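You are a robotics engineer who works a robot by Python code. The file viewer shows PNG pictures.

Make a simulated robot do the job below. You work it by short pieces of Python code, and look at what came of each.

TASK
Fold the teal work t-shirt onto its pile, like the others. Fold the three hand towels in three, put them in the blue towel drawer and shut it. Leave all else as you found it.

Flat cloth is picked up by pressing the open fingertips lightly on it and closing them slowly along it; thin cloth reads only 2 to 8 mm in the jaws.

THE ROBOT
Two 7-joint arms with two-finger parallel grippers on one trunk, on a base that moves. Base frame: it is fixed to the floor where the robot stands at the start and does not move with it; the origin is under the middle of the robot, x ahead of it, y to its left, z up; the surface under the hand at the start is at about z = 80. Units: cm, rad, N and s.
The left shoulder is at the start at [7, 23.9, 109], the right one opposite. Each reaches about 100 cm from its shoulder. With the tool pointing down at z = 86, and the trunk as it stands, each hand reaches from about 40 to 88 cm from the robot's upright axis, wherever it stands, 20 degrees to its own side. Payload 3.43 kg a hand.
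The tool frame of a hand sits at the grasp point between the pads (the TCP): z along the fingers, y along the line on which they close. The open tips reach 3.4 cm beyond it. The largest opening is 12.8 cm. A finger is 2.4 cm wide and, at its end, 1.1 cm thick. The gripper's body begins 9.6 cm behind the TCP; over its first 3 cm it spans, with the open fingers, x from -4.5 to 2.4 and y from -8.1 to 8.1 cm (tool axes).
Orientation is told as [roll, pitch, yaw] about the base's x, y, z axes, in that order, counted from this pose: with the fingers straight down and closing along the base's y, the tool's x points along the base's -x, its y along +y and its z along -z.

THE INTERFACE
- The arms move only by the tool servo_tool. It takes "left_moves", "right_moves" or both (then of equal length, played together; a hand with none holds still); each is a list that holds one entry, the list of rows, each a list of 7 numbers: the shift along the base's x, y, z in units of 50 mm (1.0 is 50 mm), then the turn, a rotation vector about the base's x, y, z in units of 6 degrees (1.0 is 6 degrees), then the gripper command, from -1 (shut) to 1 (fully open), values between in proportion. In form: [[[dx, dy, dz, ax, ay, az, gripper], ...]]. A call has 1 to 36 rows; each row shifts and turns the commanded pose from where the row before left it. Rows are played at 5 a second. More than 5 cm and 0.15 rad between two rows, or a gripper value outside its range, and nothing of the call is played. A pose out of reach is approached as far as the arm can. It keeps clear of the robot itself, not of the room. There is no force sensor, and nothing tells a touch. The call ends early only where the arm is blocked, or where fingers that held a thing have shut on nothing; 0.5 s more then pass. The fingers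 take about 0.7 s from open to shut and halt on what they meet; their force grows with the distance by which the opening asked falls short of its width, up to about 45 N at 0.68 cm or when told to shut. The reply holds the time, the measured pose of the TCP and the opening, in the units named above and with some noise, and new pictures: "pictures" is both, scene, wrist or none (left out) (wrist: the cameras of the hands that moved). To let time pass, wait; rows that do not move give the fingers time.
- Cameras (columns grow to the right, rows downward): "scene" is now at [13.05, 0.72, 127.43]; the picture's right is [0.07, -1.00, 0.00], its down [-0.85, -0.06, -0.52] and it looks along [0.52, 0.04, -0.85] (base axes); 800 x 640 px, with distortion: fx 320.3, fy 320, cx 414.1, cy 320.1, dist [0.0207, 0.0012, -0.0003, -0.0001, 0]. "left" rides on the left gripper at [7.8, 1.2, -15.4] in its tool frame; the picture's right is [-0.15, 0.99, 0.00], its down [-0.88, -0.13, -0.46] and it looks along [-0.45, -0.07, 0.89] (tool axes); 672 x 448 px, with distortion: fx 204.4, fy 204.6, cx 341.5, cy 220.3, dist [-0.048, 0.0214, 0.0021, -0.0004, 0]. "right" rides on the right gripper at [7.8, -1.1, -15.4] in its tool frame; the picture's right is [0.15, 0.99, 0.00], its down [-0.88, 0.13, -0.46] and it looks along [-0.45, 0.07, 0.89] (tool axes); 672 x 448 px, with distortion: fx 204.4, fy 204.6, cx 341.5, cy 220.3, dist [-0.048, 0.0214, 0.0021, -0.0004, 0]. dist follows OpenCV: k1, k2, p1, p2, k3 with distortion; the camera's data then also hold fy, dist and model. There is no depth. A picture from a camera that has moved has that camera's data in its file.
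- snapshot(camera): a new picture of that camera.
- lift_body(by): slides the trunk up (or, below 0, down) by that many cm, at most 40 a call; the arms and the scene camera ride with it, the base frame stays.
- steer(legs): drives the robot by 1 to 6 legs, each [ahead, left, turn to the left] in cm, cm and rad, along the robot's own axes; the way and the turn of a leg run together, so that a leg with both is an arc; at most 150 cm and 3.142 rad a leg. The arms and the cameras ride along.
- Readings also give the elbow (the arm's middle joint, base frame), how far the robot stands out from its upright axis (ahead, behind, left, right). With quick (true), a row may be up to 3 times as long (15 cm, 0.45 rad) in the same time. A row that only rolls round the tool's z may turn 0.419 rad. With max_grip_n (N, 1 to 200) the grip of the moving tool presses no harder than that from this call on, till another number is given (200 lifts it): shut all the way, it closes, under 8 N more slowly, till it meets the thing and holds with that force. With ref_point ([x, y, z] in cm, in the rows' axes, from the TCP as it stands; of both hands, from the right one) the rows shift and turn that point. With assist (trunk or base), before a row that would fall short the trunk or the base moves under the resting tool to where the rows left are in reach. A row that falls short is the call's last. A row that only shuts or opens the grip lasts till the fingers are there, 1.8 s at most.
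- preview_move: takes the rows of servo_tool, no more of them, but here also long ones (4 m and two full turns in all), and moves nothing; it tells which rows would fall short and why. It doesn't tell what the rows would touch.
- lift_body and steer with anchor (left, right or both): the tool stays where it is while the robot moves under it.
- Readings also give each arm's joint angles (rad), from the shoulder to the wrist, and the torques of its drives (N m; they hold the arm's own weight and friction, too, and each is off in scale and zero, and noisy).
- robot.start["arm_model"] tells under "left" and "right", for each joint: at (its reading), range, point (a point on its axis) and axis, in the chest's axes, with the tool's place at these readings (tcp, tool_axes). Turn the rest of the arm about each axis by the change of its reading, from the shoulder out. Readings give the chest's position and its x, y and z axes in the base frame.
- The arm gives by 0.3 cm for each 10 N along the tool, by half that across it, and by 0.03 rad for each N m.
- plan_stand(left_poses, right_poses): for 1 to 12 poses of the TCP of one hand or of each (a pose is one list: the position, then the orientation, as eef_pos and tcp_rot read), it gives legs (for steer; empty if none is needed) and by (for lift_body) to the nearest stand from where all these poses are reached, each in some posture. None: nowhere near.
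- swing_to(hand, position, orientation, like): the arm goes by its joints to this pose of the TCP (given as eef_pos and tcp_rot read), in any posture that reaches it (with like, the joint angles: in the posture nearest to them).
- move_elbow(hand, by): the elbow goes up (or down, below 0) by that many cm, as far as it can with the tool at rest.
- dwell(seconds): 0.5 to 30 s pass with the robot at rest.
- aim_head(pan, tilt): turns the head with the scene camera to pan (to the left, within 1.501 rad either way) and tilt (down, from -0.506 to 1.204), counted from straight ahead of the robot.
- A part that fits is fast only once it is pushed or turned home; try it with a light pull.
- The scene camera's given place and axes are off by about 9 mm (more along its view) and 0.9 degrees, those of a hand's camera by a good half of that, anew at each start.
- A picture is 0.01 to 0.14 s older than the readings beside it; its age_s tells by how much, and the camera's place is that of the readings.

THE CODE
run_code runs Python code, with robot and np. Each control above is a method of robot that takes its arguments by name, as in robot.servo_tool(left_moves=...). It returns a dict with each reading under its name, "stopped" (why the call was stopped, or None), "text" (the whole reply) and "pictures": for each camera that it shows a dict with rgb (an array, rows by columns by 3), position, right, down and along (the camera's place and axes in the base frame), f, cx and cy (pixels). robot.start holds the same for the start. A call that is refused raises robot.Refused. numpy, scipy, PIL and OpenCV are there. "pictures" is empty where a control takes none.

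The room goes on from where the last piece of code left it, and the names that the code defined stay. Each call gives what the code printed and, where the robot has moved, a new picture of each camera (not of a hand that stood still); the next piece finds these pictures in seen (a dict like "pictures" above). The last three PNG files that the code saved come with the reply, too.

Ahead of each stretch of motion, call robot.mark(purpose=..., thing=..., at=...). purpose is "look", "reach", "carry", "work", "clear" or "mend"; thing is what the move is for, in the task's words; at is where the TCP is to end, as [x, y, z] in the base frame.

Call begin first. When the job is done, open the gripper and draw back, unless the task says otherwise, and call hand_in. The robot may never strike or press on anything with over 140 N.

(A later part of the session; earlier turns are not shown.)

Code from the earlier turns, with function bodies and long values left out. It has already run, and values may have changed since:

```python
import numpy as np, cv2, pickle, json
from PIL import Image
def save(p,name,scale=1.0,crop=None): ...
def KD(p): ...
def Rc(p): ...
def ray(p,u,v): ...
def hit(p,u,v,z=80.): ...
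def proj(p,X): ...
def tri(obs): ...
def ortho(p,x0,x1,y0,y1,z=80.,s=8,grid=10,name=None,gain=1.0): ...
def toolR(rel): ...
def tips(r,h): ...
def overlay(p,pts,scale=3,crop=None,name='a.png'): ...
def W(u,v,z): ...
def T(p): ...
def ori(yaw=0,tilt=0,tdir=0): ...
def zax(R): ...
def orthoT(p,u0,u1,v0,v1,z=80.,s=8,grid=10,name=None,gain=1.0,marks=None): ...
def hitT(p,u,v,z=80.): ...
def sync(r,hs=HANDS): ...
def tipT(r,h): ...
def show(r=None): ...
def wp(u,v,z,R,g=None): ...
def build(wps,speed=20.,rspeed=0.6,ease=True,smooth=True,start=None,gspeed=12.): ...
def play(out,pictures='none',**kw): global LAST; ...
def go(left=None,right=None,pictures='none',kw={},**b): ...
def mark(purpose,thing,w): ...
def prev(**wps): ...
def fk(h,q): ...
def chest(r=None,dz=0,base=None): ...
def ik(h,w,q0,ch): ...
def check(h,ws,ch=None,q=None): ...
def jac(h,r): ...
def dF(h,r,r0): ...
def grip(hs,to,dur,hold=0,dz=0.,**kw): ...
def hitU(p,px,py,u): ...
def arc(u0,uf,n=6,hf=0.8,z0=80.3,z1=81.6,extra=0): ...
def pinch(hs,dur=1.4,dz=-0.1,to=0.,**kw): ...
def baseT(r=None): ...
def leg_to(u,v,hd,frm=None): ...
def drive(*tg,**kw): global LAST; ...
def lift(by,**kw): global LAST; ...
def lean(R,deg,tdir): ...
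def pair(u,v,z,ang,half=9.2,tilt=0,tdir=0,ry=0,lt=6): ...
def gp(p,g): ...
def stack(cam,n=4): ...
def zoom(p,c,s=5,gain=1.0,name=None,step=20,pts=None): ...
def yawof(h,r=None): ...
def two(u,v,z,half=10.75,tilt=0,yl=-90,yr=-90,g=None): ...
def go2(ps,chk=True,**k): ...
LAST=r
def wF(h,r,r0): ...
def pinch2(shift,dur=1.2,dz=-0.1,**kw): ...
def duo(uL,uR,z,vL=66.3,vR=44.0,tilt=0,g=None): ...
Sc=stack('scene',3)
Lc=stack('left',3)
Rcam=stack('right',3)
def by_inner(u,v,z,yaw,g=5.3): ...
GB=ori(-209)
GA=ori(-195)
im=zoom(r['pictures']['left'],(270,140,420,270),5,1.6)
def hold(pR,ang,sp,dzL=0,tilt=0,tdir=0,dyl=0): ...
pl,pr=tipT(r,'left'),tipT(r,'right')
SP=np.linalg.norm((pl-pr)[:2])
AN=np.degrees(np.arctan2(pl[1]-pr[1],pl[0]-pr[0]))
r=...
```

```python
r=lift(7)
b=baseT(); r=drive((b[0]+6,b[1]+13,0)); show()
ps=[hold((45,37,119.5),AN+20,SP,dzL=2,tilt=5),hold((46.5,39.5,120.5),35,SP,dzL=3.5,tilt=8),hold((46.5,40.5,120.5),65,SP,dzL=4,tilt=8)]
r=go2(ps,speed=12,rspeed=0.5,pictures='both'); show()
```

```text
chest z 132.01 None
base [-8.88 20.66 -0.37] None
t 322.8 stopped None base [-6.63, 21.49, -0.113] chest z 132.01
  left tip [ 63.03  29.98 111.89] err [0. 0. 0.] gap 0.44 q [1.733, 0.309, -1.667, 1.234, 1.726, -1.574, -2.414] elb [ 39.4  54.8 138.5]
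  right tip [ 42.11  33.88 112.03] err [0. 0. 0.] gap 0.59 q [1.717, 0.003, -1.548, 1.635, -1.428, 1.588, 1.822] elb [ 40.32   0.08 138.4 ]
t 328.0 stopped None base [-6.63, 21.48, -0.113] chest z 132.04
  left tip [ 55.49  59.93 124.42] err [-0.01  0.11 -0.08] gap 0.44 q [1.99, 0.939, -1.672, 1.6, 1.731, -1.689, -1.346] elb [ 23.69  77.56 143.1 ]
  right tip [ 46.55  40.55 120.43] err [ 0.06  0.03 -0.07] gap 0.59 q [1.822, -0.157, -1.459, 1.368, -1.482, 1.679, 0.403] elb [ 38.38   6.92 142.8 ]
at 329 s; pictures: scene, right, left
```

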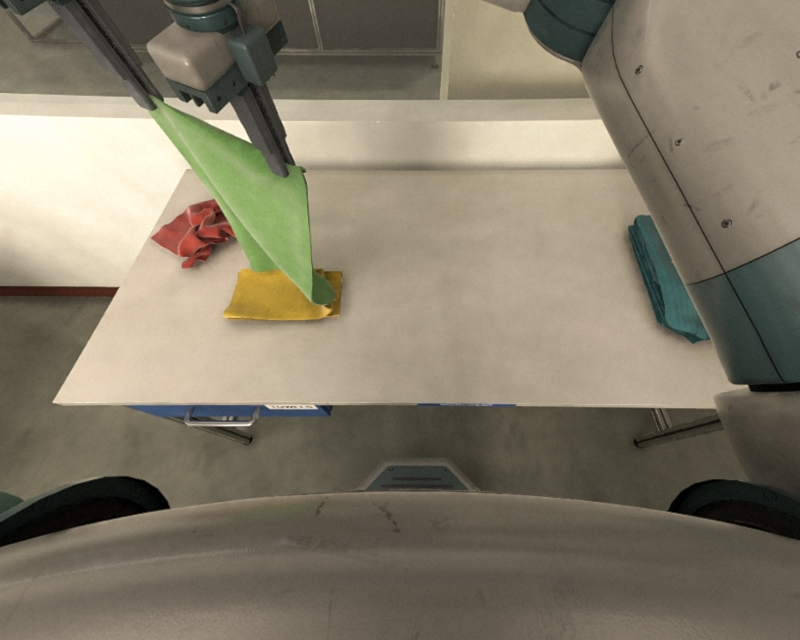

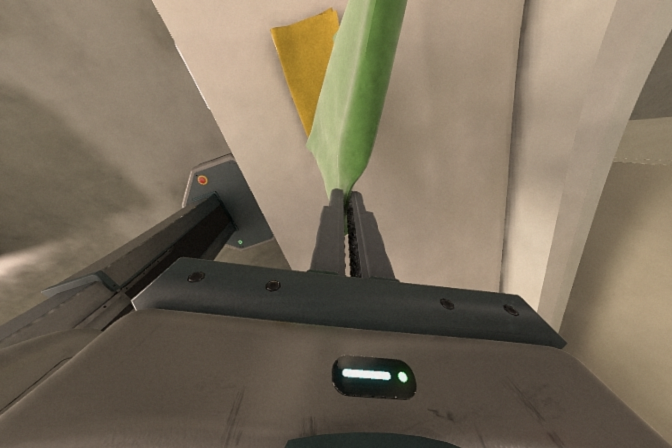

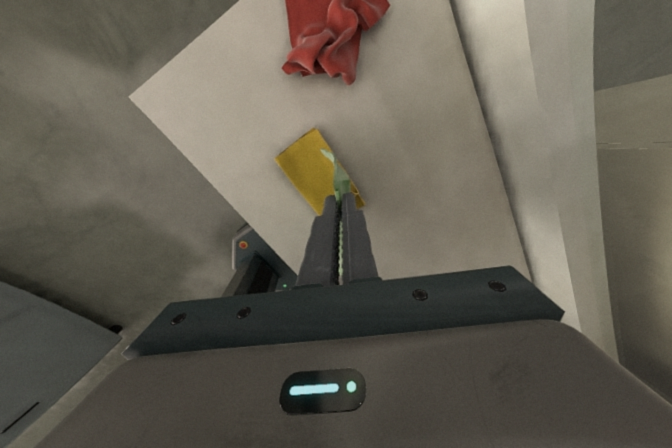

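```python
zoom(stack('scene',3),(210,230,370,335),7,1.05,'a.png',step=10)
r=drive((-7,48,0),anchor='both'); show()
zoom(stack('scene',3),(300,230,470,335),7,1.05,'b.png',step=10)
```

```text
base [-6.88 48.25 -0.32] None
t 336.4 stopped None base [-1.71, 48.71, -0.112] chest z 132.02
  left tip [ 55.79  59.09 124.52] err [0. 0. 0.] gap 0.44 q [1.986, 0.487, -1.649, 1.676, 1.817, -1.595, -0.827] elb [ 36.33  89.17 147.7 ]
  right tip [ 46.57  39.84 120.5 ] err [0. 0. 0.] gap 0.59 q [1.792, 0.485, -1.407, 1.988, -1.424, 1.728, 0.387] elb [ 37.97   6.97 141.2 ]
at 337 s; pictures: scene, right, left, a.png, b.png
```

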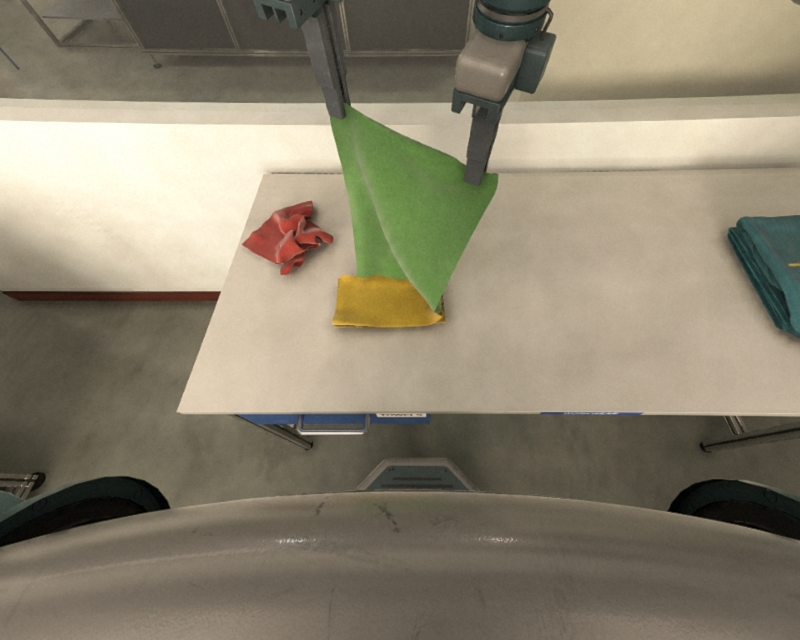

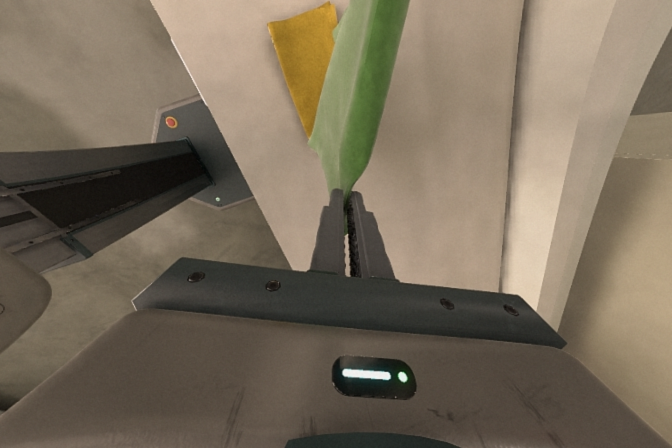

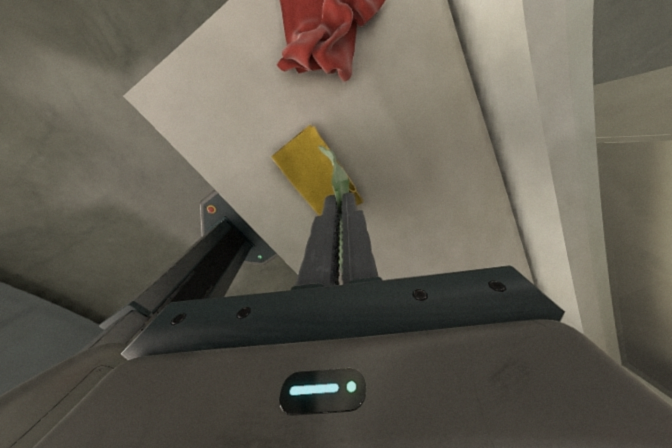

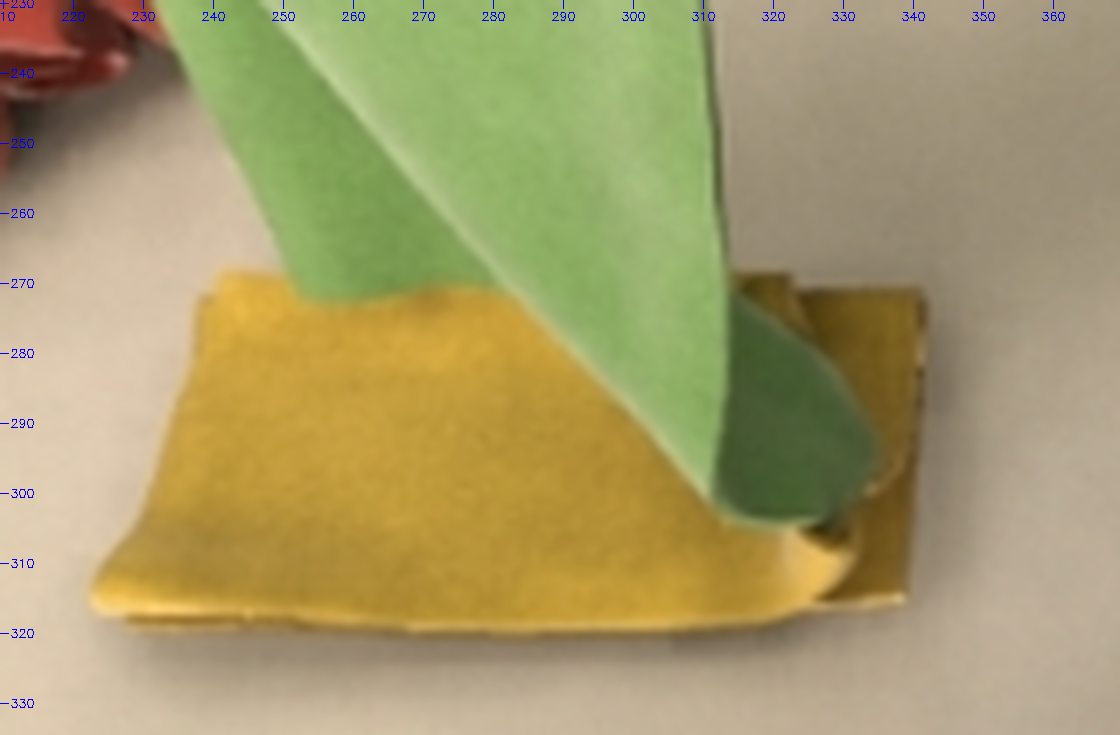

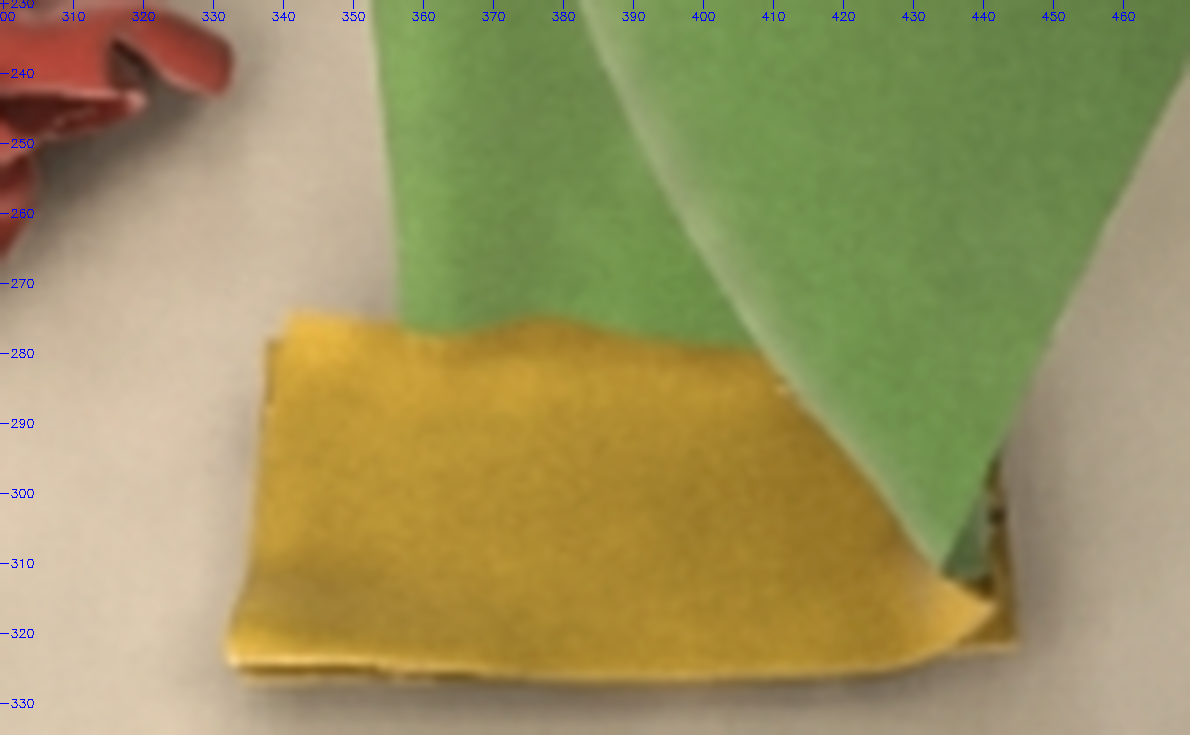

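```python
Sc=stack('scene',3); Lc=stack('left',3)
X,e=tri([(Sc,357,277),(Lc,320,148)]); print(T(X),e)
r=go2([hold((44.5,39,120.3),82,SP,dzL=3,tilt=8),hold((43.5,38.8,120),95,SP,dzL=2.3,tilt=8)],speed=10,rspeed=0.45,pictures='both'); show()
Sc=stack('scene',3); Lc=stack('left',3); Rcam=stack('right',3)
zoom(Sc,(310,230,500,350),6,1.05,'a.png',step=10)
save(np.hstack([zoom(Lc,(280,110,400,230),6,1.5,step=10),zoom(Rcam,(290,20,410,200),4,1.1,step=10)]),'b.png')
```

```text
[56.42 62.49 83.95] [0.12, 0.12]
t 340.2 stopped None base [-1.71, 48.7, -0.112] chest z 131.97
  left tip [ 41.63  60.08 122.28] err [-0.01  0.06 -0.02] gap 0.42 q [2.075, 0.602, -1.66, 2.155, 1.883, -1.508, 0.052] elb [ 32.84  93.62 149.7 ]
  right tip [ 43.53  38.87 119.99] err [ 0.04  0.06 -0.01] gap 0.59 q [1.765, 0.517, -1.36, 2.094, -1.412, 1.749, -0.07] elb [ 37.6    5.73 140.2 ]
at 340 s; pictures: scene, right, left, a.png, b.png
```

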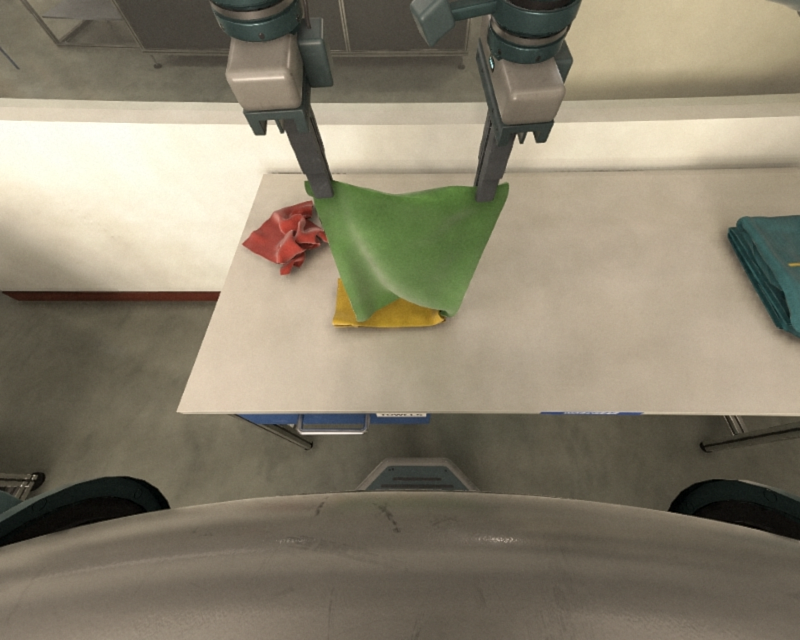

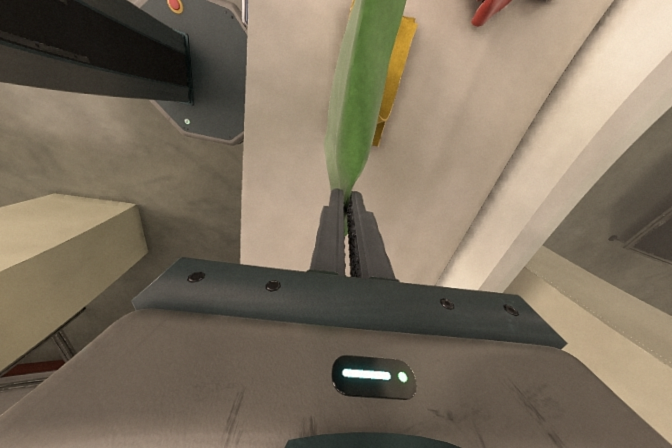

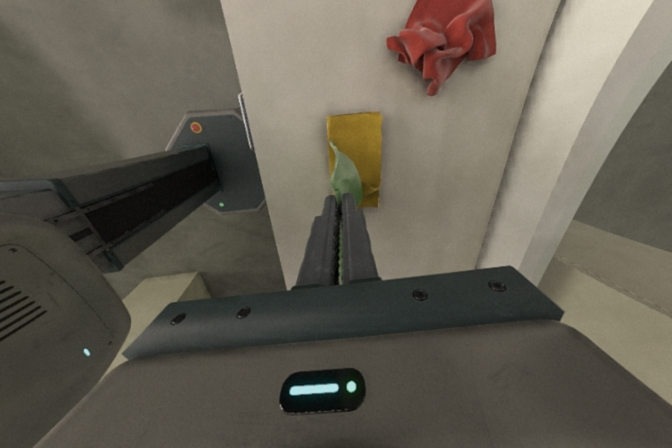

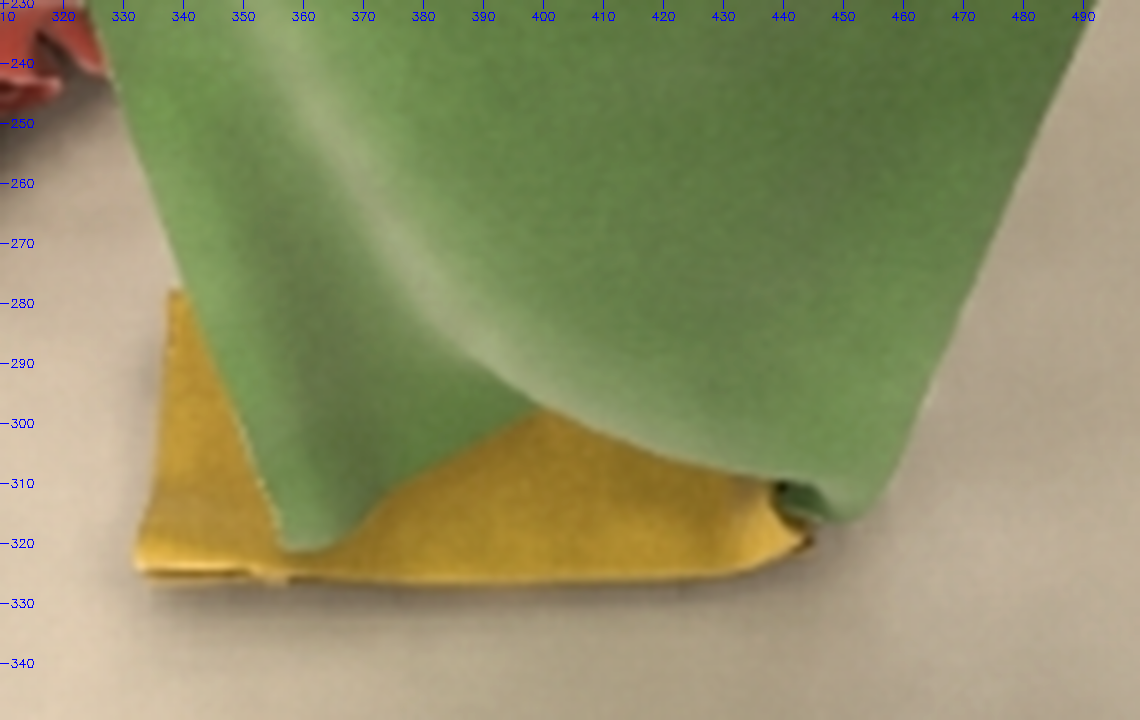

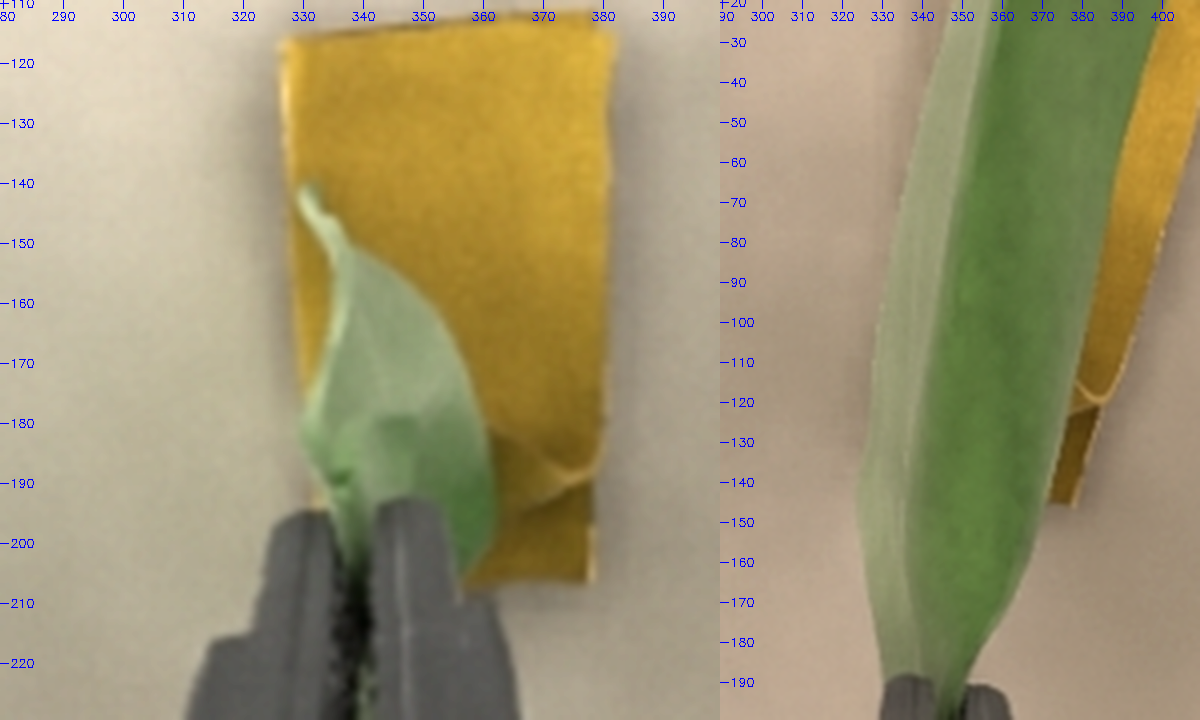

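```python
mark('mend','green hand towel',wp(49,39.5,120,ori(-180)))
r=drive((-3.5,23,0),anchor='both'); r=lift(-7,anchor='both'); show()
ps=[hold((46,39.5,120.3),65,SP,dzL=3.5,tilt=8),hold((47.5,39,120.3),30,SP,dzL=3.5,tilt=10),hold((49,38.5,120),-4,SP,dzL=2,tilt=10)]
r=go2(ps,speed=12,rspeed=0.5,pictures='both'); show()
Sc=stack('scene',3); zoom(Sc,(200,170,420,340),5.5,1.05,'a.png',step=10)
```

```text
base [-3.65 23.04  0.49] None
chest z 125.11 None
t 348.3 stopped None base [-1.18, 23.31, -0.098] chest z 125.11
  left tip [ 41.35  60.55 122.27] err [0. 0. 0.] gap 0.42 q [2.222, 1.178, -1.614, 2.126, 1.969, -1.826, -0.487] elb [ 18.41  85.54 136.8 ]
  right tip [ 43.36  39.41 120.11] err [0. 0. 0.] gap 0.59 q [1.909, -0.084, -1.333, 1.621, -1.358, 1.775, 0.094] elb [ 43.18   6.22 140.  ]
t 353.6 stopped None base [-1.18, 23.32, -0.098] chest z 125.07
  left tip [ 70.27  37.02 121.93] err [ 0.03  0.02 -0.07] gap 0.42 q [1.939, 0.365, -1.571, 1.203, 1.717, -1.695, -2.372] elb [ 41.5   59.65 139.9 ]
  right tip [ 49.05  38.44 119.88] err [ 0.03 -0.05 -0.12] gap 0.57 q [2.054, -0.047, -1.56, 1.527, -1.271, 1.587, 1.653] elb [ 41.23   4.71 144.9 ]
at 354 s; pictures: scene, right, left, a.png
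```

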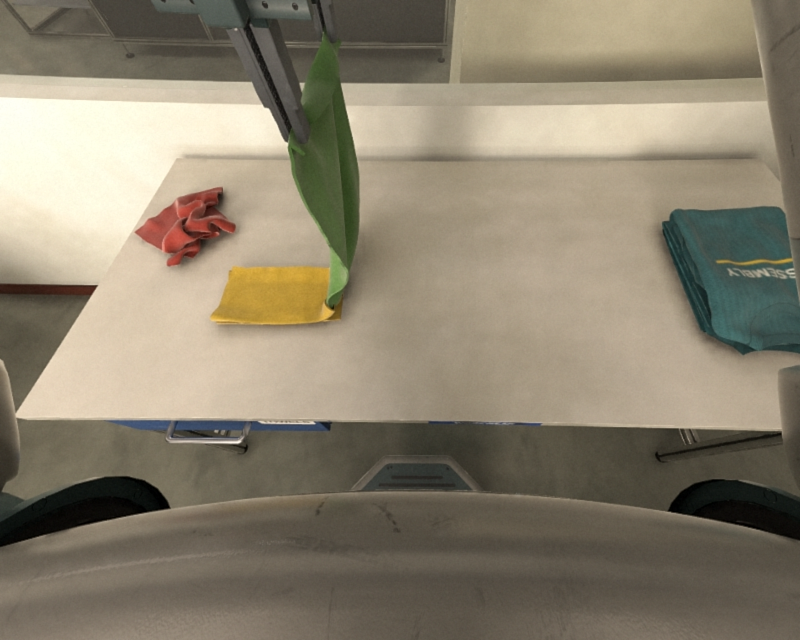

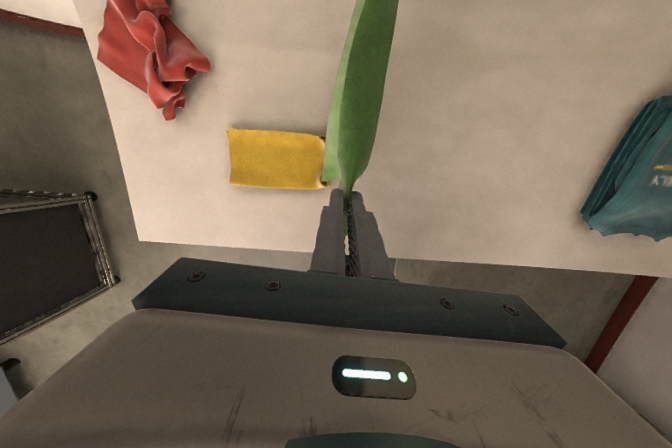

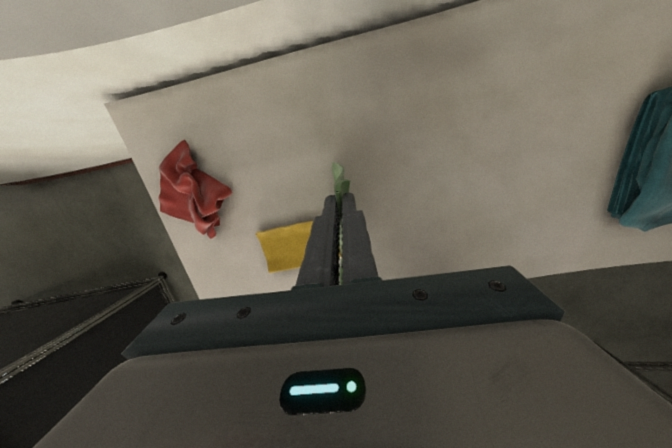

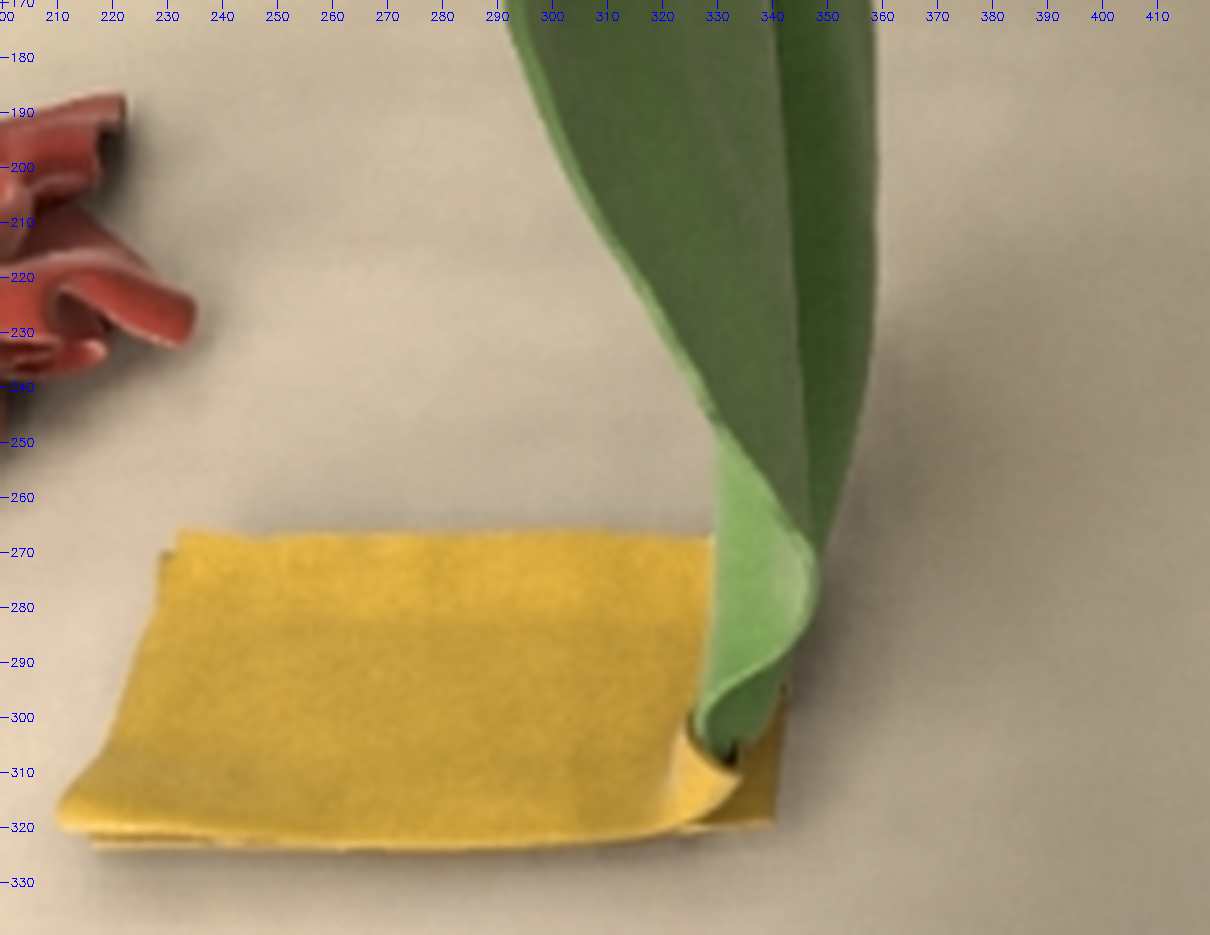

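```python
show()
ps=stack('scene',4); pl=stack('left',3); pr=stack('right',3)
Image.fromarray(cv2.resize(ps['rgb'],None,fx=1.6,fy=1.6,interpolation=cv2.INTER_LANCZOS4)).save('a_scene.png')
Image.fromarray(cv2.resize(pl['rgb'],None,fx=1.6,fy=1.6,interpolation=cv2.INTER_LANCZOS4)).save('a_left.png')
Image.fromarray(cv2.resize(pr['rgb'],None,fx=1.6,fy=1.6,interpolation=cv2.INTER_LANCZOS4)).save('a_right.png')
print(T(ps['position']),T(pl['position']),T(pr['position']))
```

```text
t 353.6 stopped None base [-1.18, 23.32, -0.098] chest z 125.07
  left tip [ 70.27  37.02 121.93] err [ 0.03  0.02 -0.07] gap 0.42 q [1.939, 0.365, -1.571, 1.203, 1.717, -1.695, -2.372] elb [ 41.5   59.65 139.9 ]
  right tip [ 49.05  38.44 119.88] err [ 0.03 -0.05 -0.12] gap 0.57 q [2.054, -0.047, -1.56, 1.527, -1.271, 1.587, 1.653] elb [ 41.23   4.71 144.9 ]
[  9.29  23.31 143.27] [ 74.55  35.38 141.82] [ 53.61  38.96 139.69]
at 354 s; pictures: a_scene.png, a_left.png, a_right.png
```

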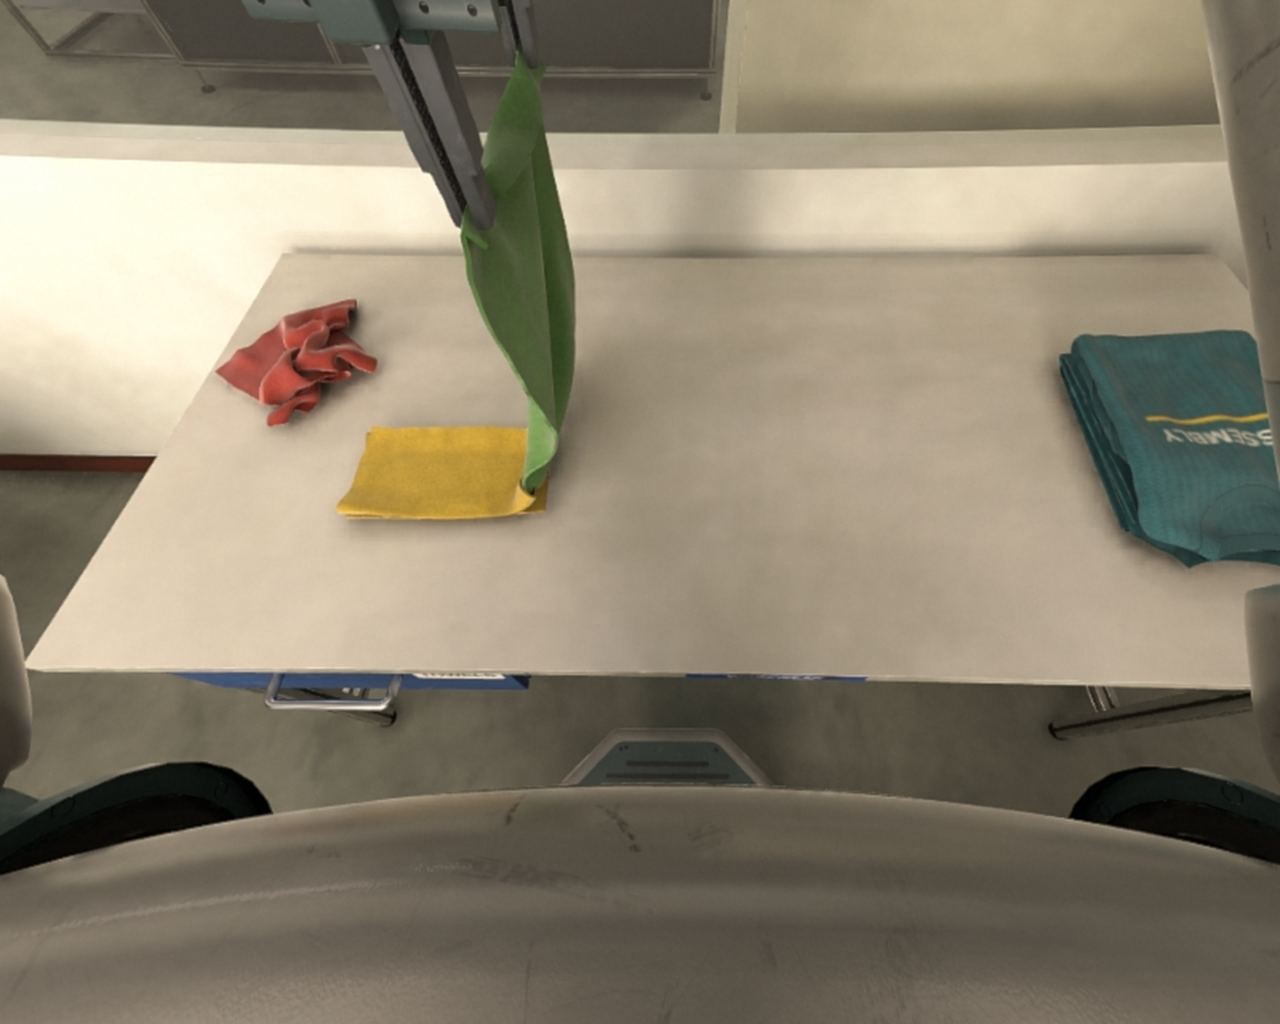

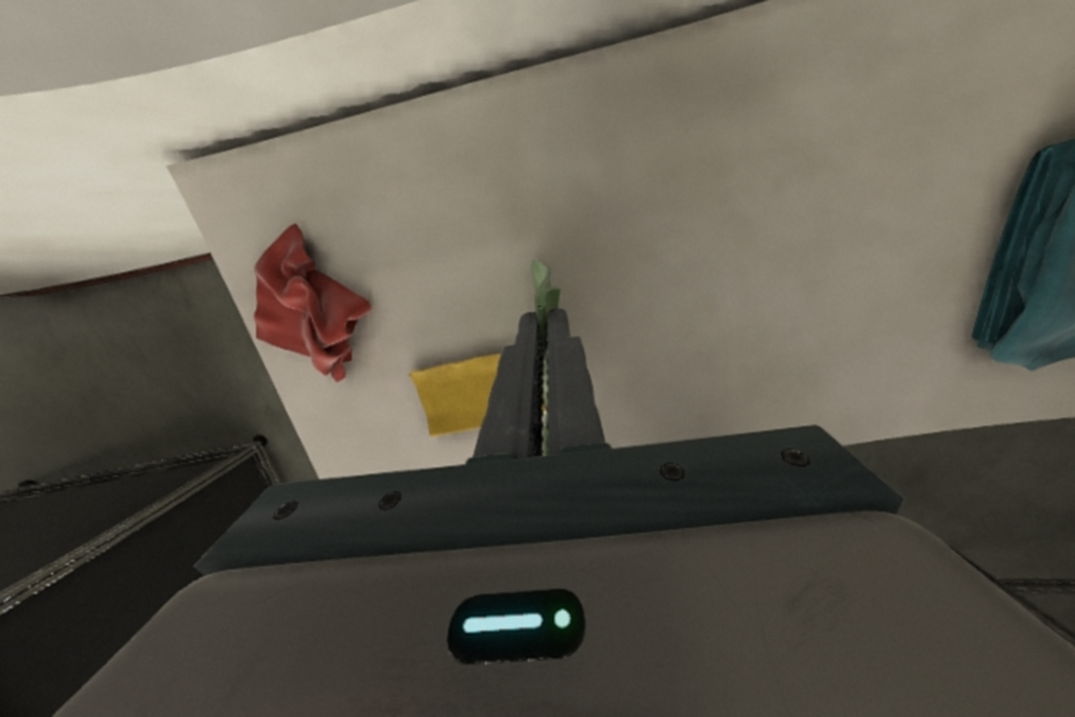

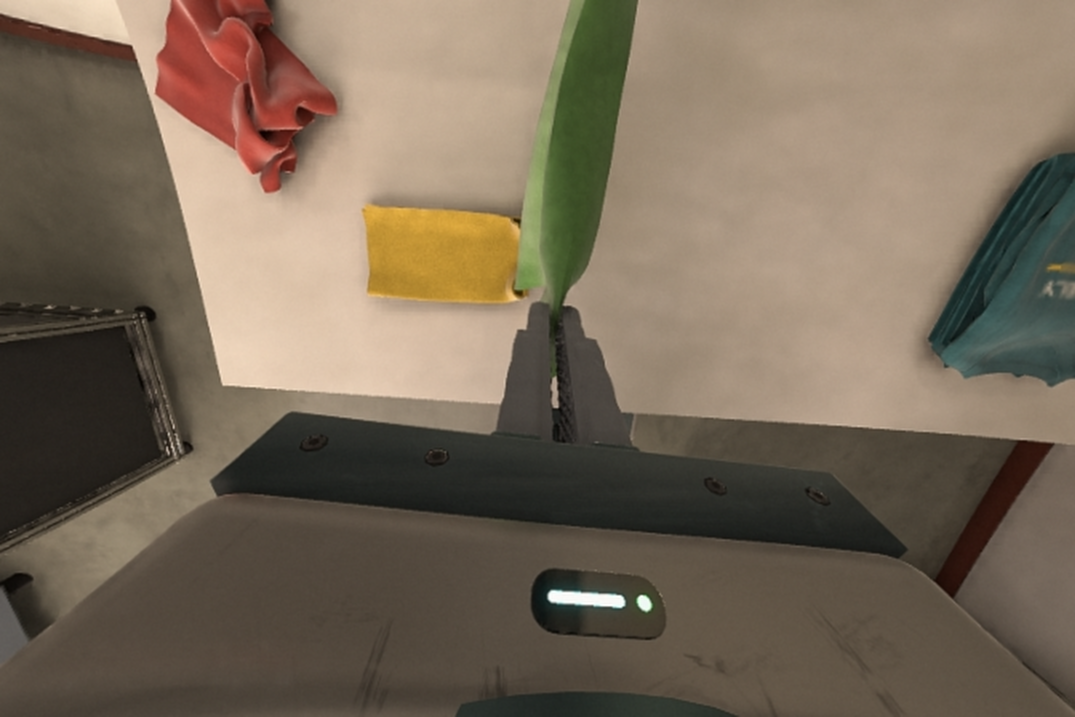

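```python
zoom(ps,(270,10,390,340),s=4,name='a1.png')
zoom(pr,(280,0,420,210),s=5,name='a2.png')
zoom(pl,(280,140,380,280),s=6,name='a3.png')
```

```text
at 354 s; pictures: a1.png, a2.png, a3.png
```

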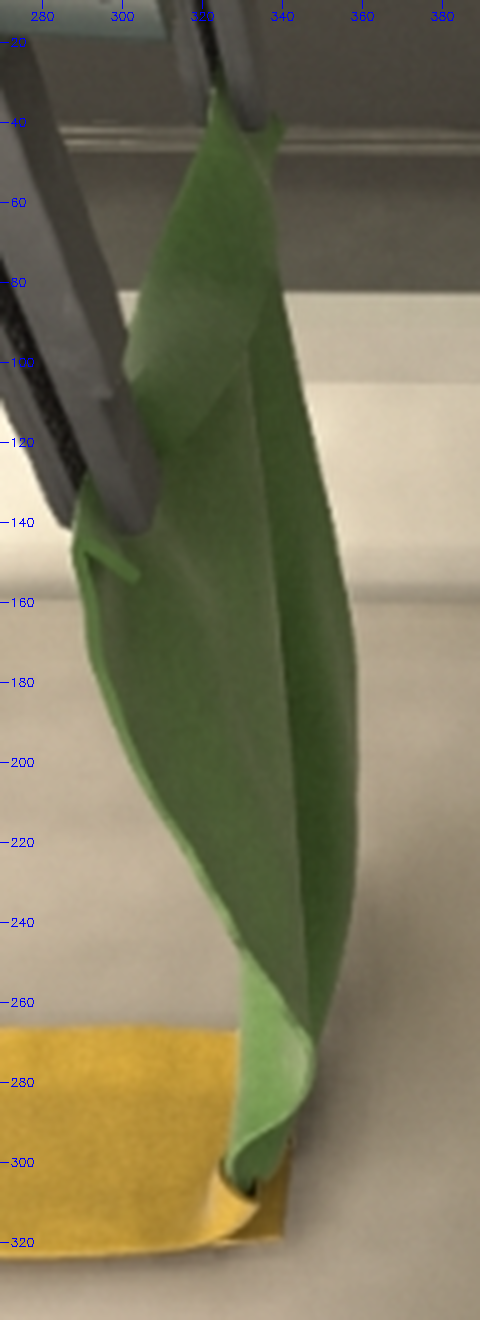

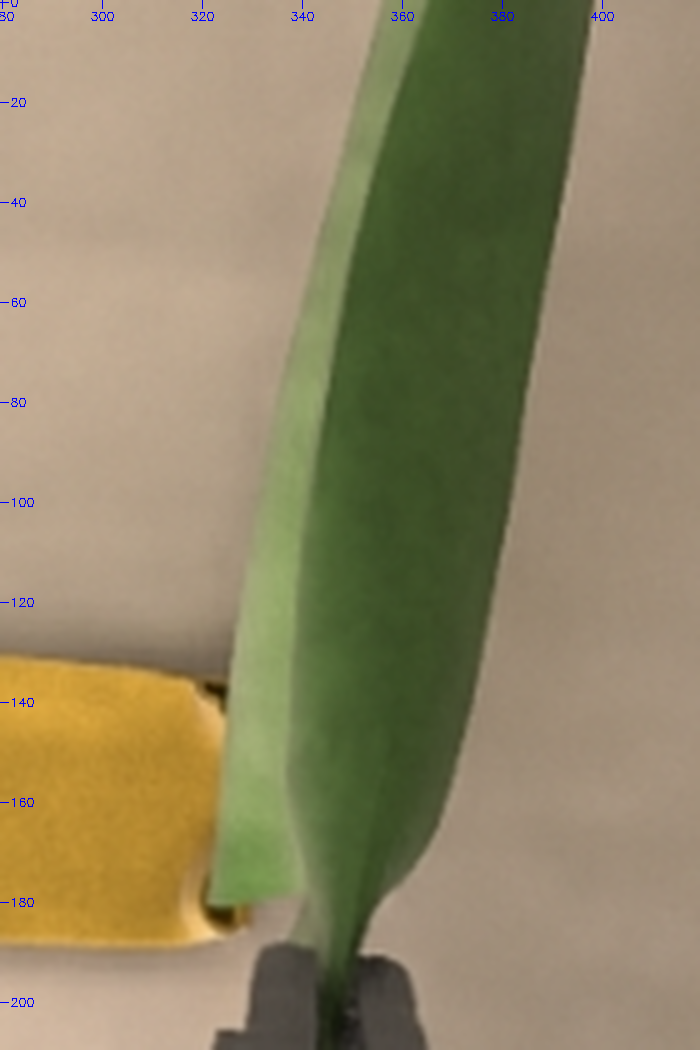

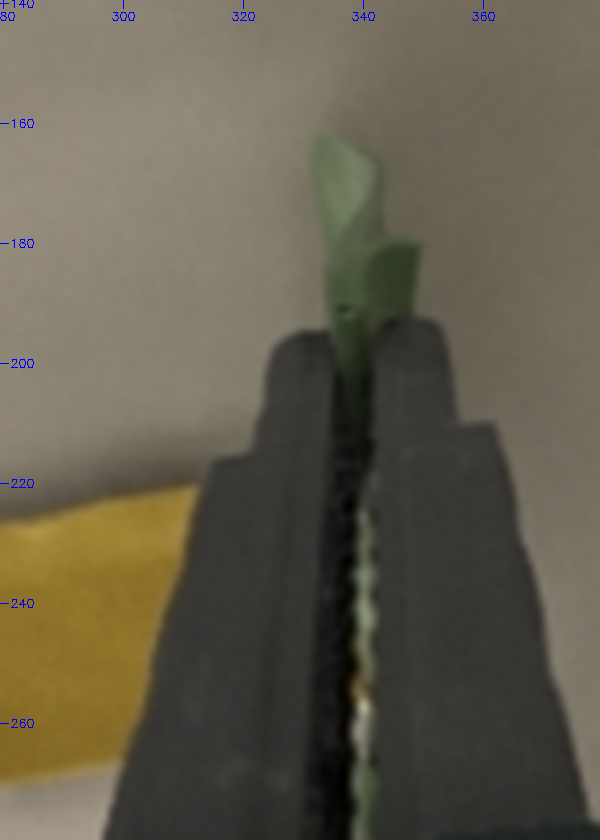

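```python
for z in (80,82,84,86): print(z,hitT(pl,333,162,z),hitT(pl,342,168,z), hitT(ps,358,205,z), hitT(ps,352,250,z), hitT(ps,347,275,z))
print(proj(ps,[W(73,37,82),W(73,38,90),W(73,38,100),W(60,38,82)]))
print(tri([(ps,328,299),(pr,321,180)]), T(tri([(ps,328,299),(pr,321,180)])[0]))
print(T(tri([(ps,347,275),(pr,340,177)])[0]))
```

```text
80 [73.96 40.03 80.  ] [71.72 37.82 80.  ] [82.69 39.73 80.  ] [65.94 39.74 80.  ] [57.85 40.15 80.  ]
82 [73.97 39.88 82.  ] [71.81 37.74 82.  ] [80.37 39.21 82.  ] [64.15 39.22 82.  ] [56.32 39.61 82.  ]
84 [73.99 39.73 84.  ] [71.9  37.66 84.  ] [78.05 38.69 84.  ] [62.36 38.7  84.  ] [54.78 39.08 84.  ]
86 [74.01 39.58 86.  ] [71.99 37.59 86.  ] [75.73 38.17 86.  ] [60.57 38.18 86.  ] [53.25 38.55 86.  ]
[[363.79 224.48]
 [355.12 199.46]
 [347.58 160.94]
 [355.24 262.98]]
(array([52.01, 37.34, 84.47]), [0.28, 0.28]) [47.75 42.65 84.47]
[49.49 37.67 90.73]
at 354 s; pictures: none, as the robot has not moved
```

```python
SP=21.3
ps_=[hold((49,38.2,118.5),-1,SP,dzL=0.3,tilt=10),
     hold((49,32,111.8),0,SP,dzL=0,tilt=8),
     hold((49,25.2,105.0),0,SP,dzL=0,tilt=6)]
mark('work','green hand towel',ps_[-1][1])
r=go2(ps_,speed=12.)
show()
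ps=stack('scene',3); pr=stack('right',2); pl=stack('left',2)
zoom(ps,(240,60,460,350),s=4,name='a1.png')
orthoT(ps,35,90,15,75,z=80.3,s=12,grid=5,name='a2.png')
orthoT(pr,35,90,15,75,z=80.3,s=12,grid=5,name='a3.png')
```

```text
t 357.9 stopped None base [-1.18, 23.32, -0.098] chest z 125.08
  left tip [ 70.3   25.14 104.98] err [ 0.   -0.05 -0.02] gap 0.42 q [1.71, 0.168, -1.627, 1.157, 1.623, -1.536, -2.157] elb [ 45.5   51.33 130.9 ]
  right tip [ 49.06  25.03 104.9 ] err [ 0.04 -0.17 -0.1 ] gap 0.57 q [1.845, 0.262, -1.703, 1.918, -1.452, 1.436, 1.642] elb [ 44.35  -8.44 136.1 ]
at 359 s; pictures: scene, right, left, a1.png, a2.png, a3.png
```

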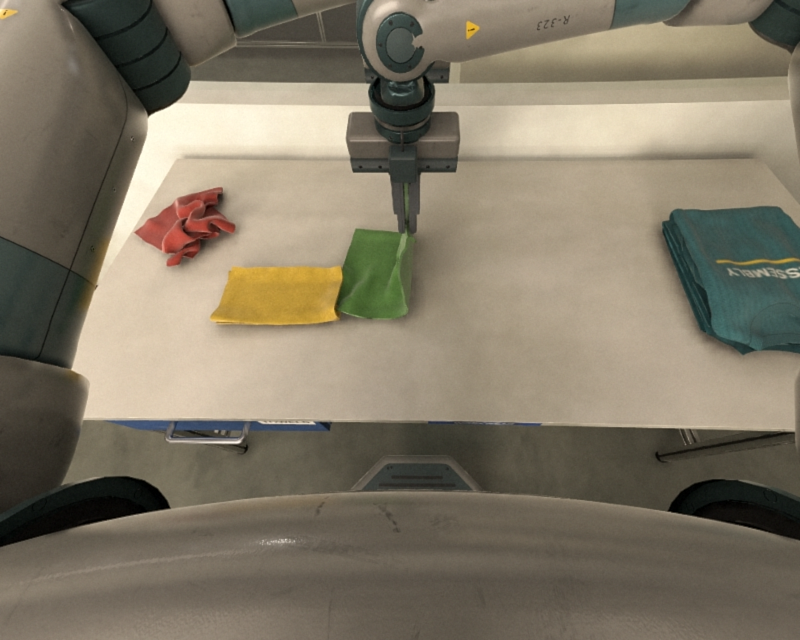

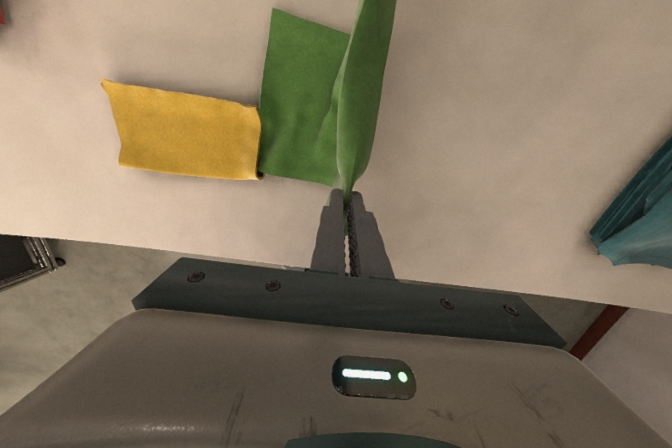

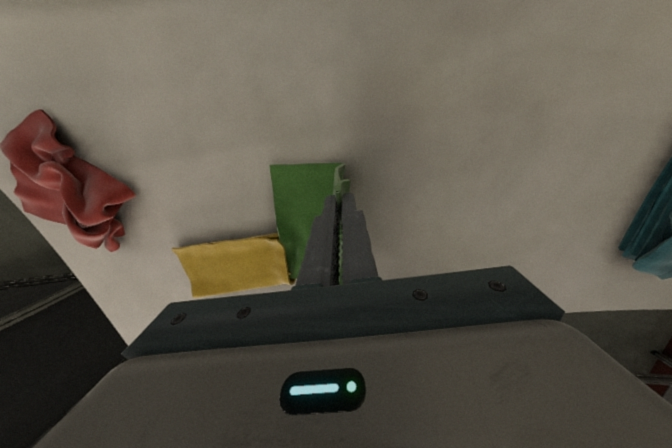

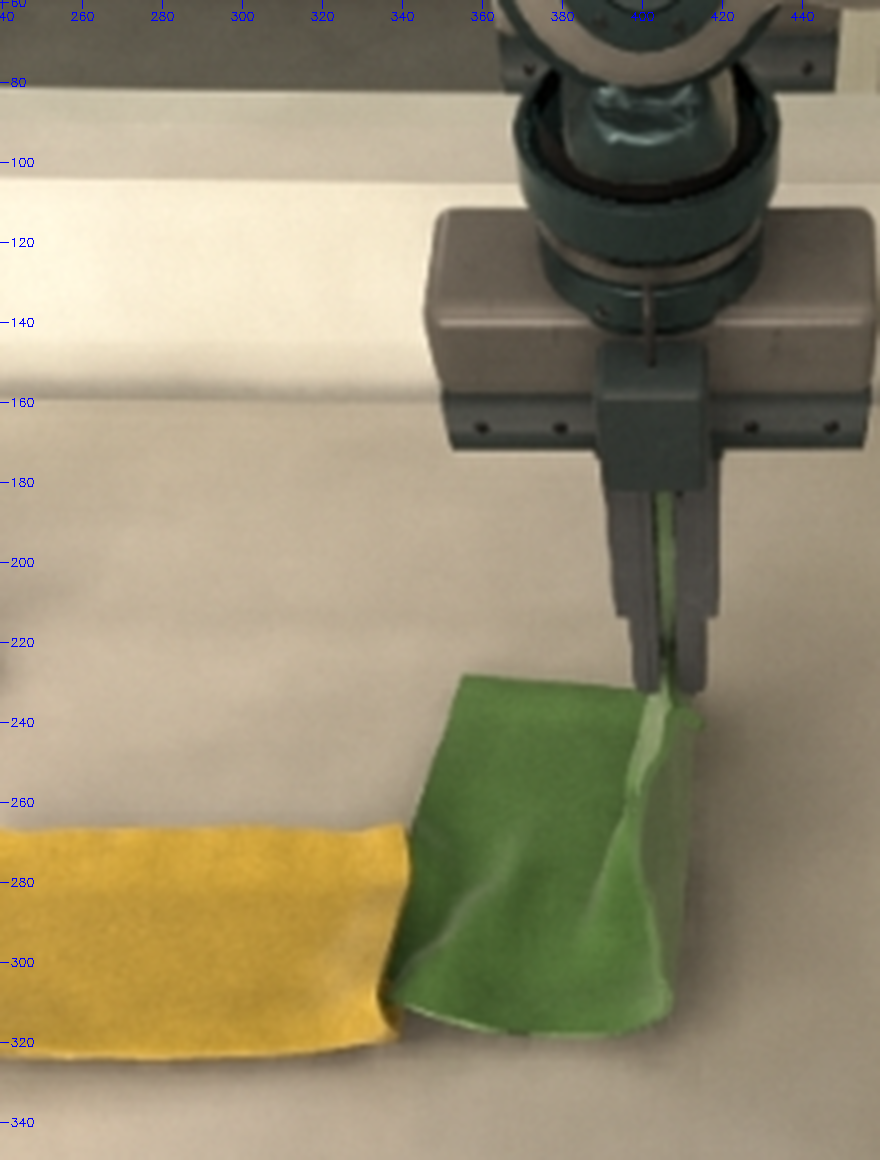

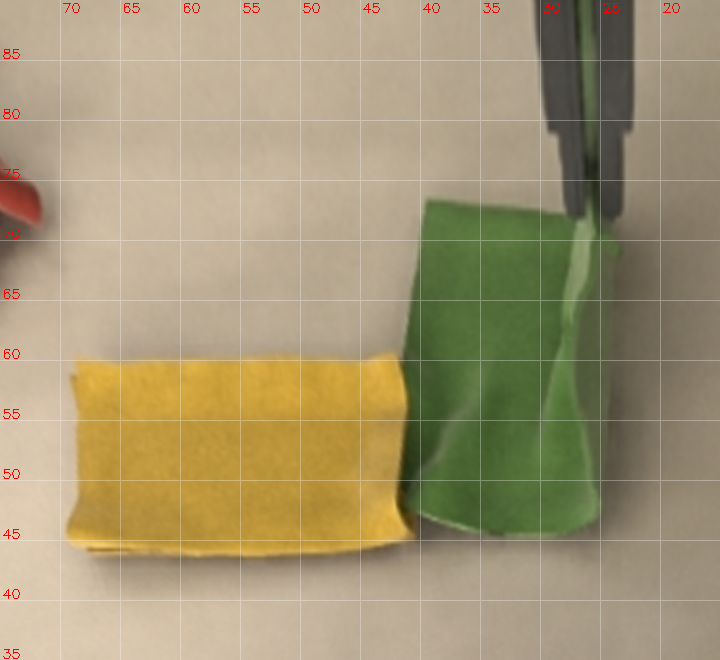

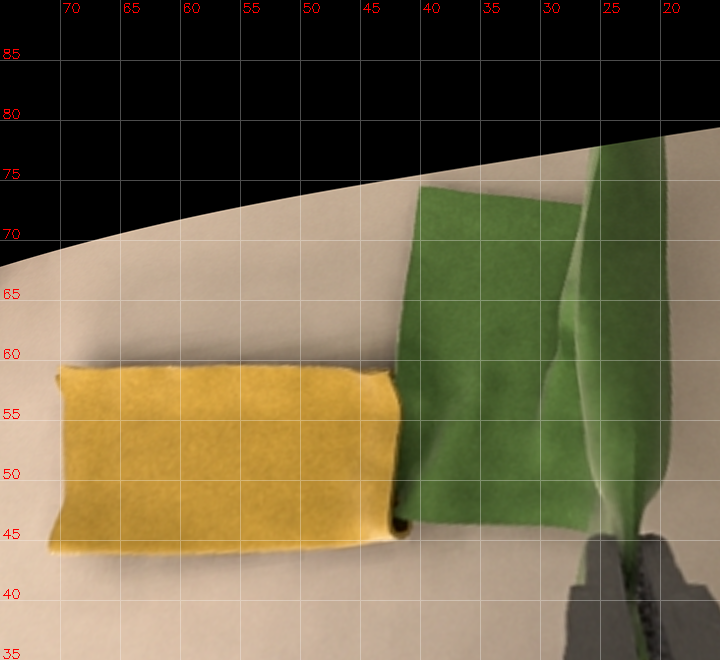

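```python
ps_=[hold((49.0,30,102.0),-2,SP,tilt=6),
     hold((49.3,35.5,96.3),-3,SP,tilt=6),
     hold((49.6,40.6,90.0),-3,SP,tilt=6)]
mark('work','green hand towel',ps_[-1][1])
r=go2(ps_,speed=12.)
show()
ps=stack('scene',3); pr=stack('right',2); pl=stack('left',2)
zoom(ps,(280,170,460,350),s=5,name='a1.png')
orthoT(ps,35,90,15,75,z=80.7,s=12,grid=5,name='a2.png')
orthoT(pr,35,90,15,75,z=80.7,s=12,grid=5,name='a3.png')
```

```text
t 362.2 stopped None base [-1.18, 23.32, -0.098] chest z 124.68
  left tip [70.84 39.38 89.98] err [-0.02 -0.1  -0.02] gap 0.42 q [1.539, 0.428, -1.728, 1.288, 1.51, -1.33, -2.32] elb [ 43.34  62.16 122.9 ]
  right tip [49.68 40.45 89.84] err [ 0.07 -0.14 -0.16] gap 0.57 q [1.618, -0.12, -1.84, 1.536, -1.625, 1.312, 1.724] elb [ 45.63   7.79 125.9 ]
at 362 s; pictures: scene, right, left, a1.png, a2.png, a3.png
```

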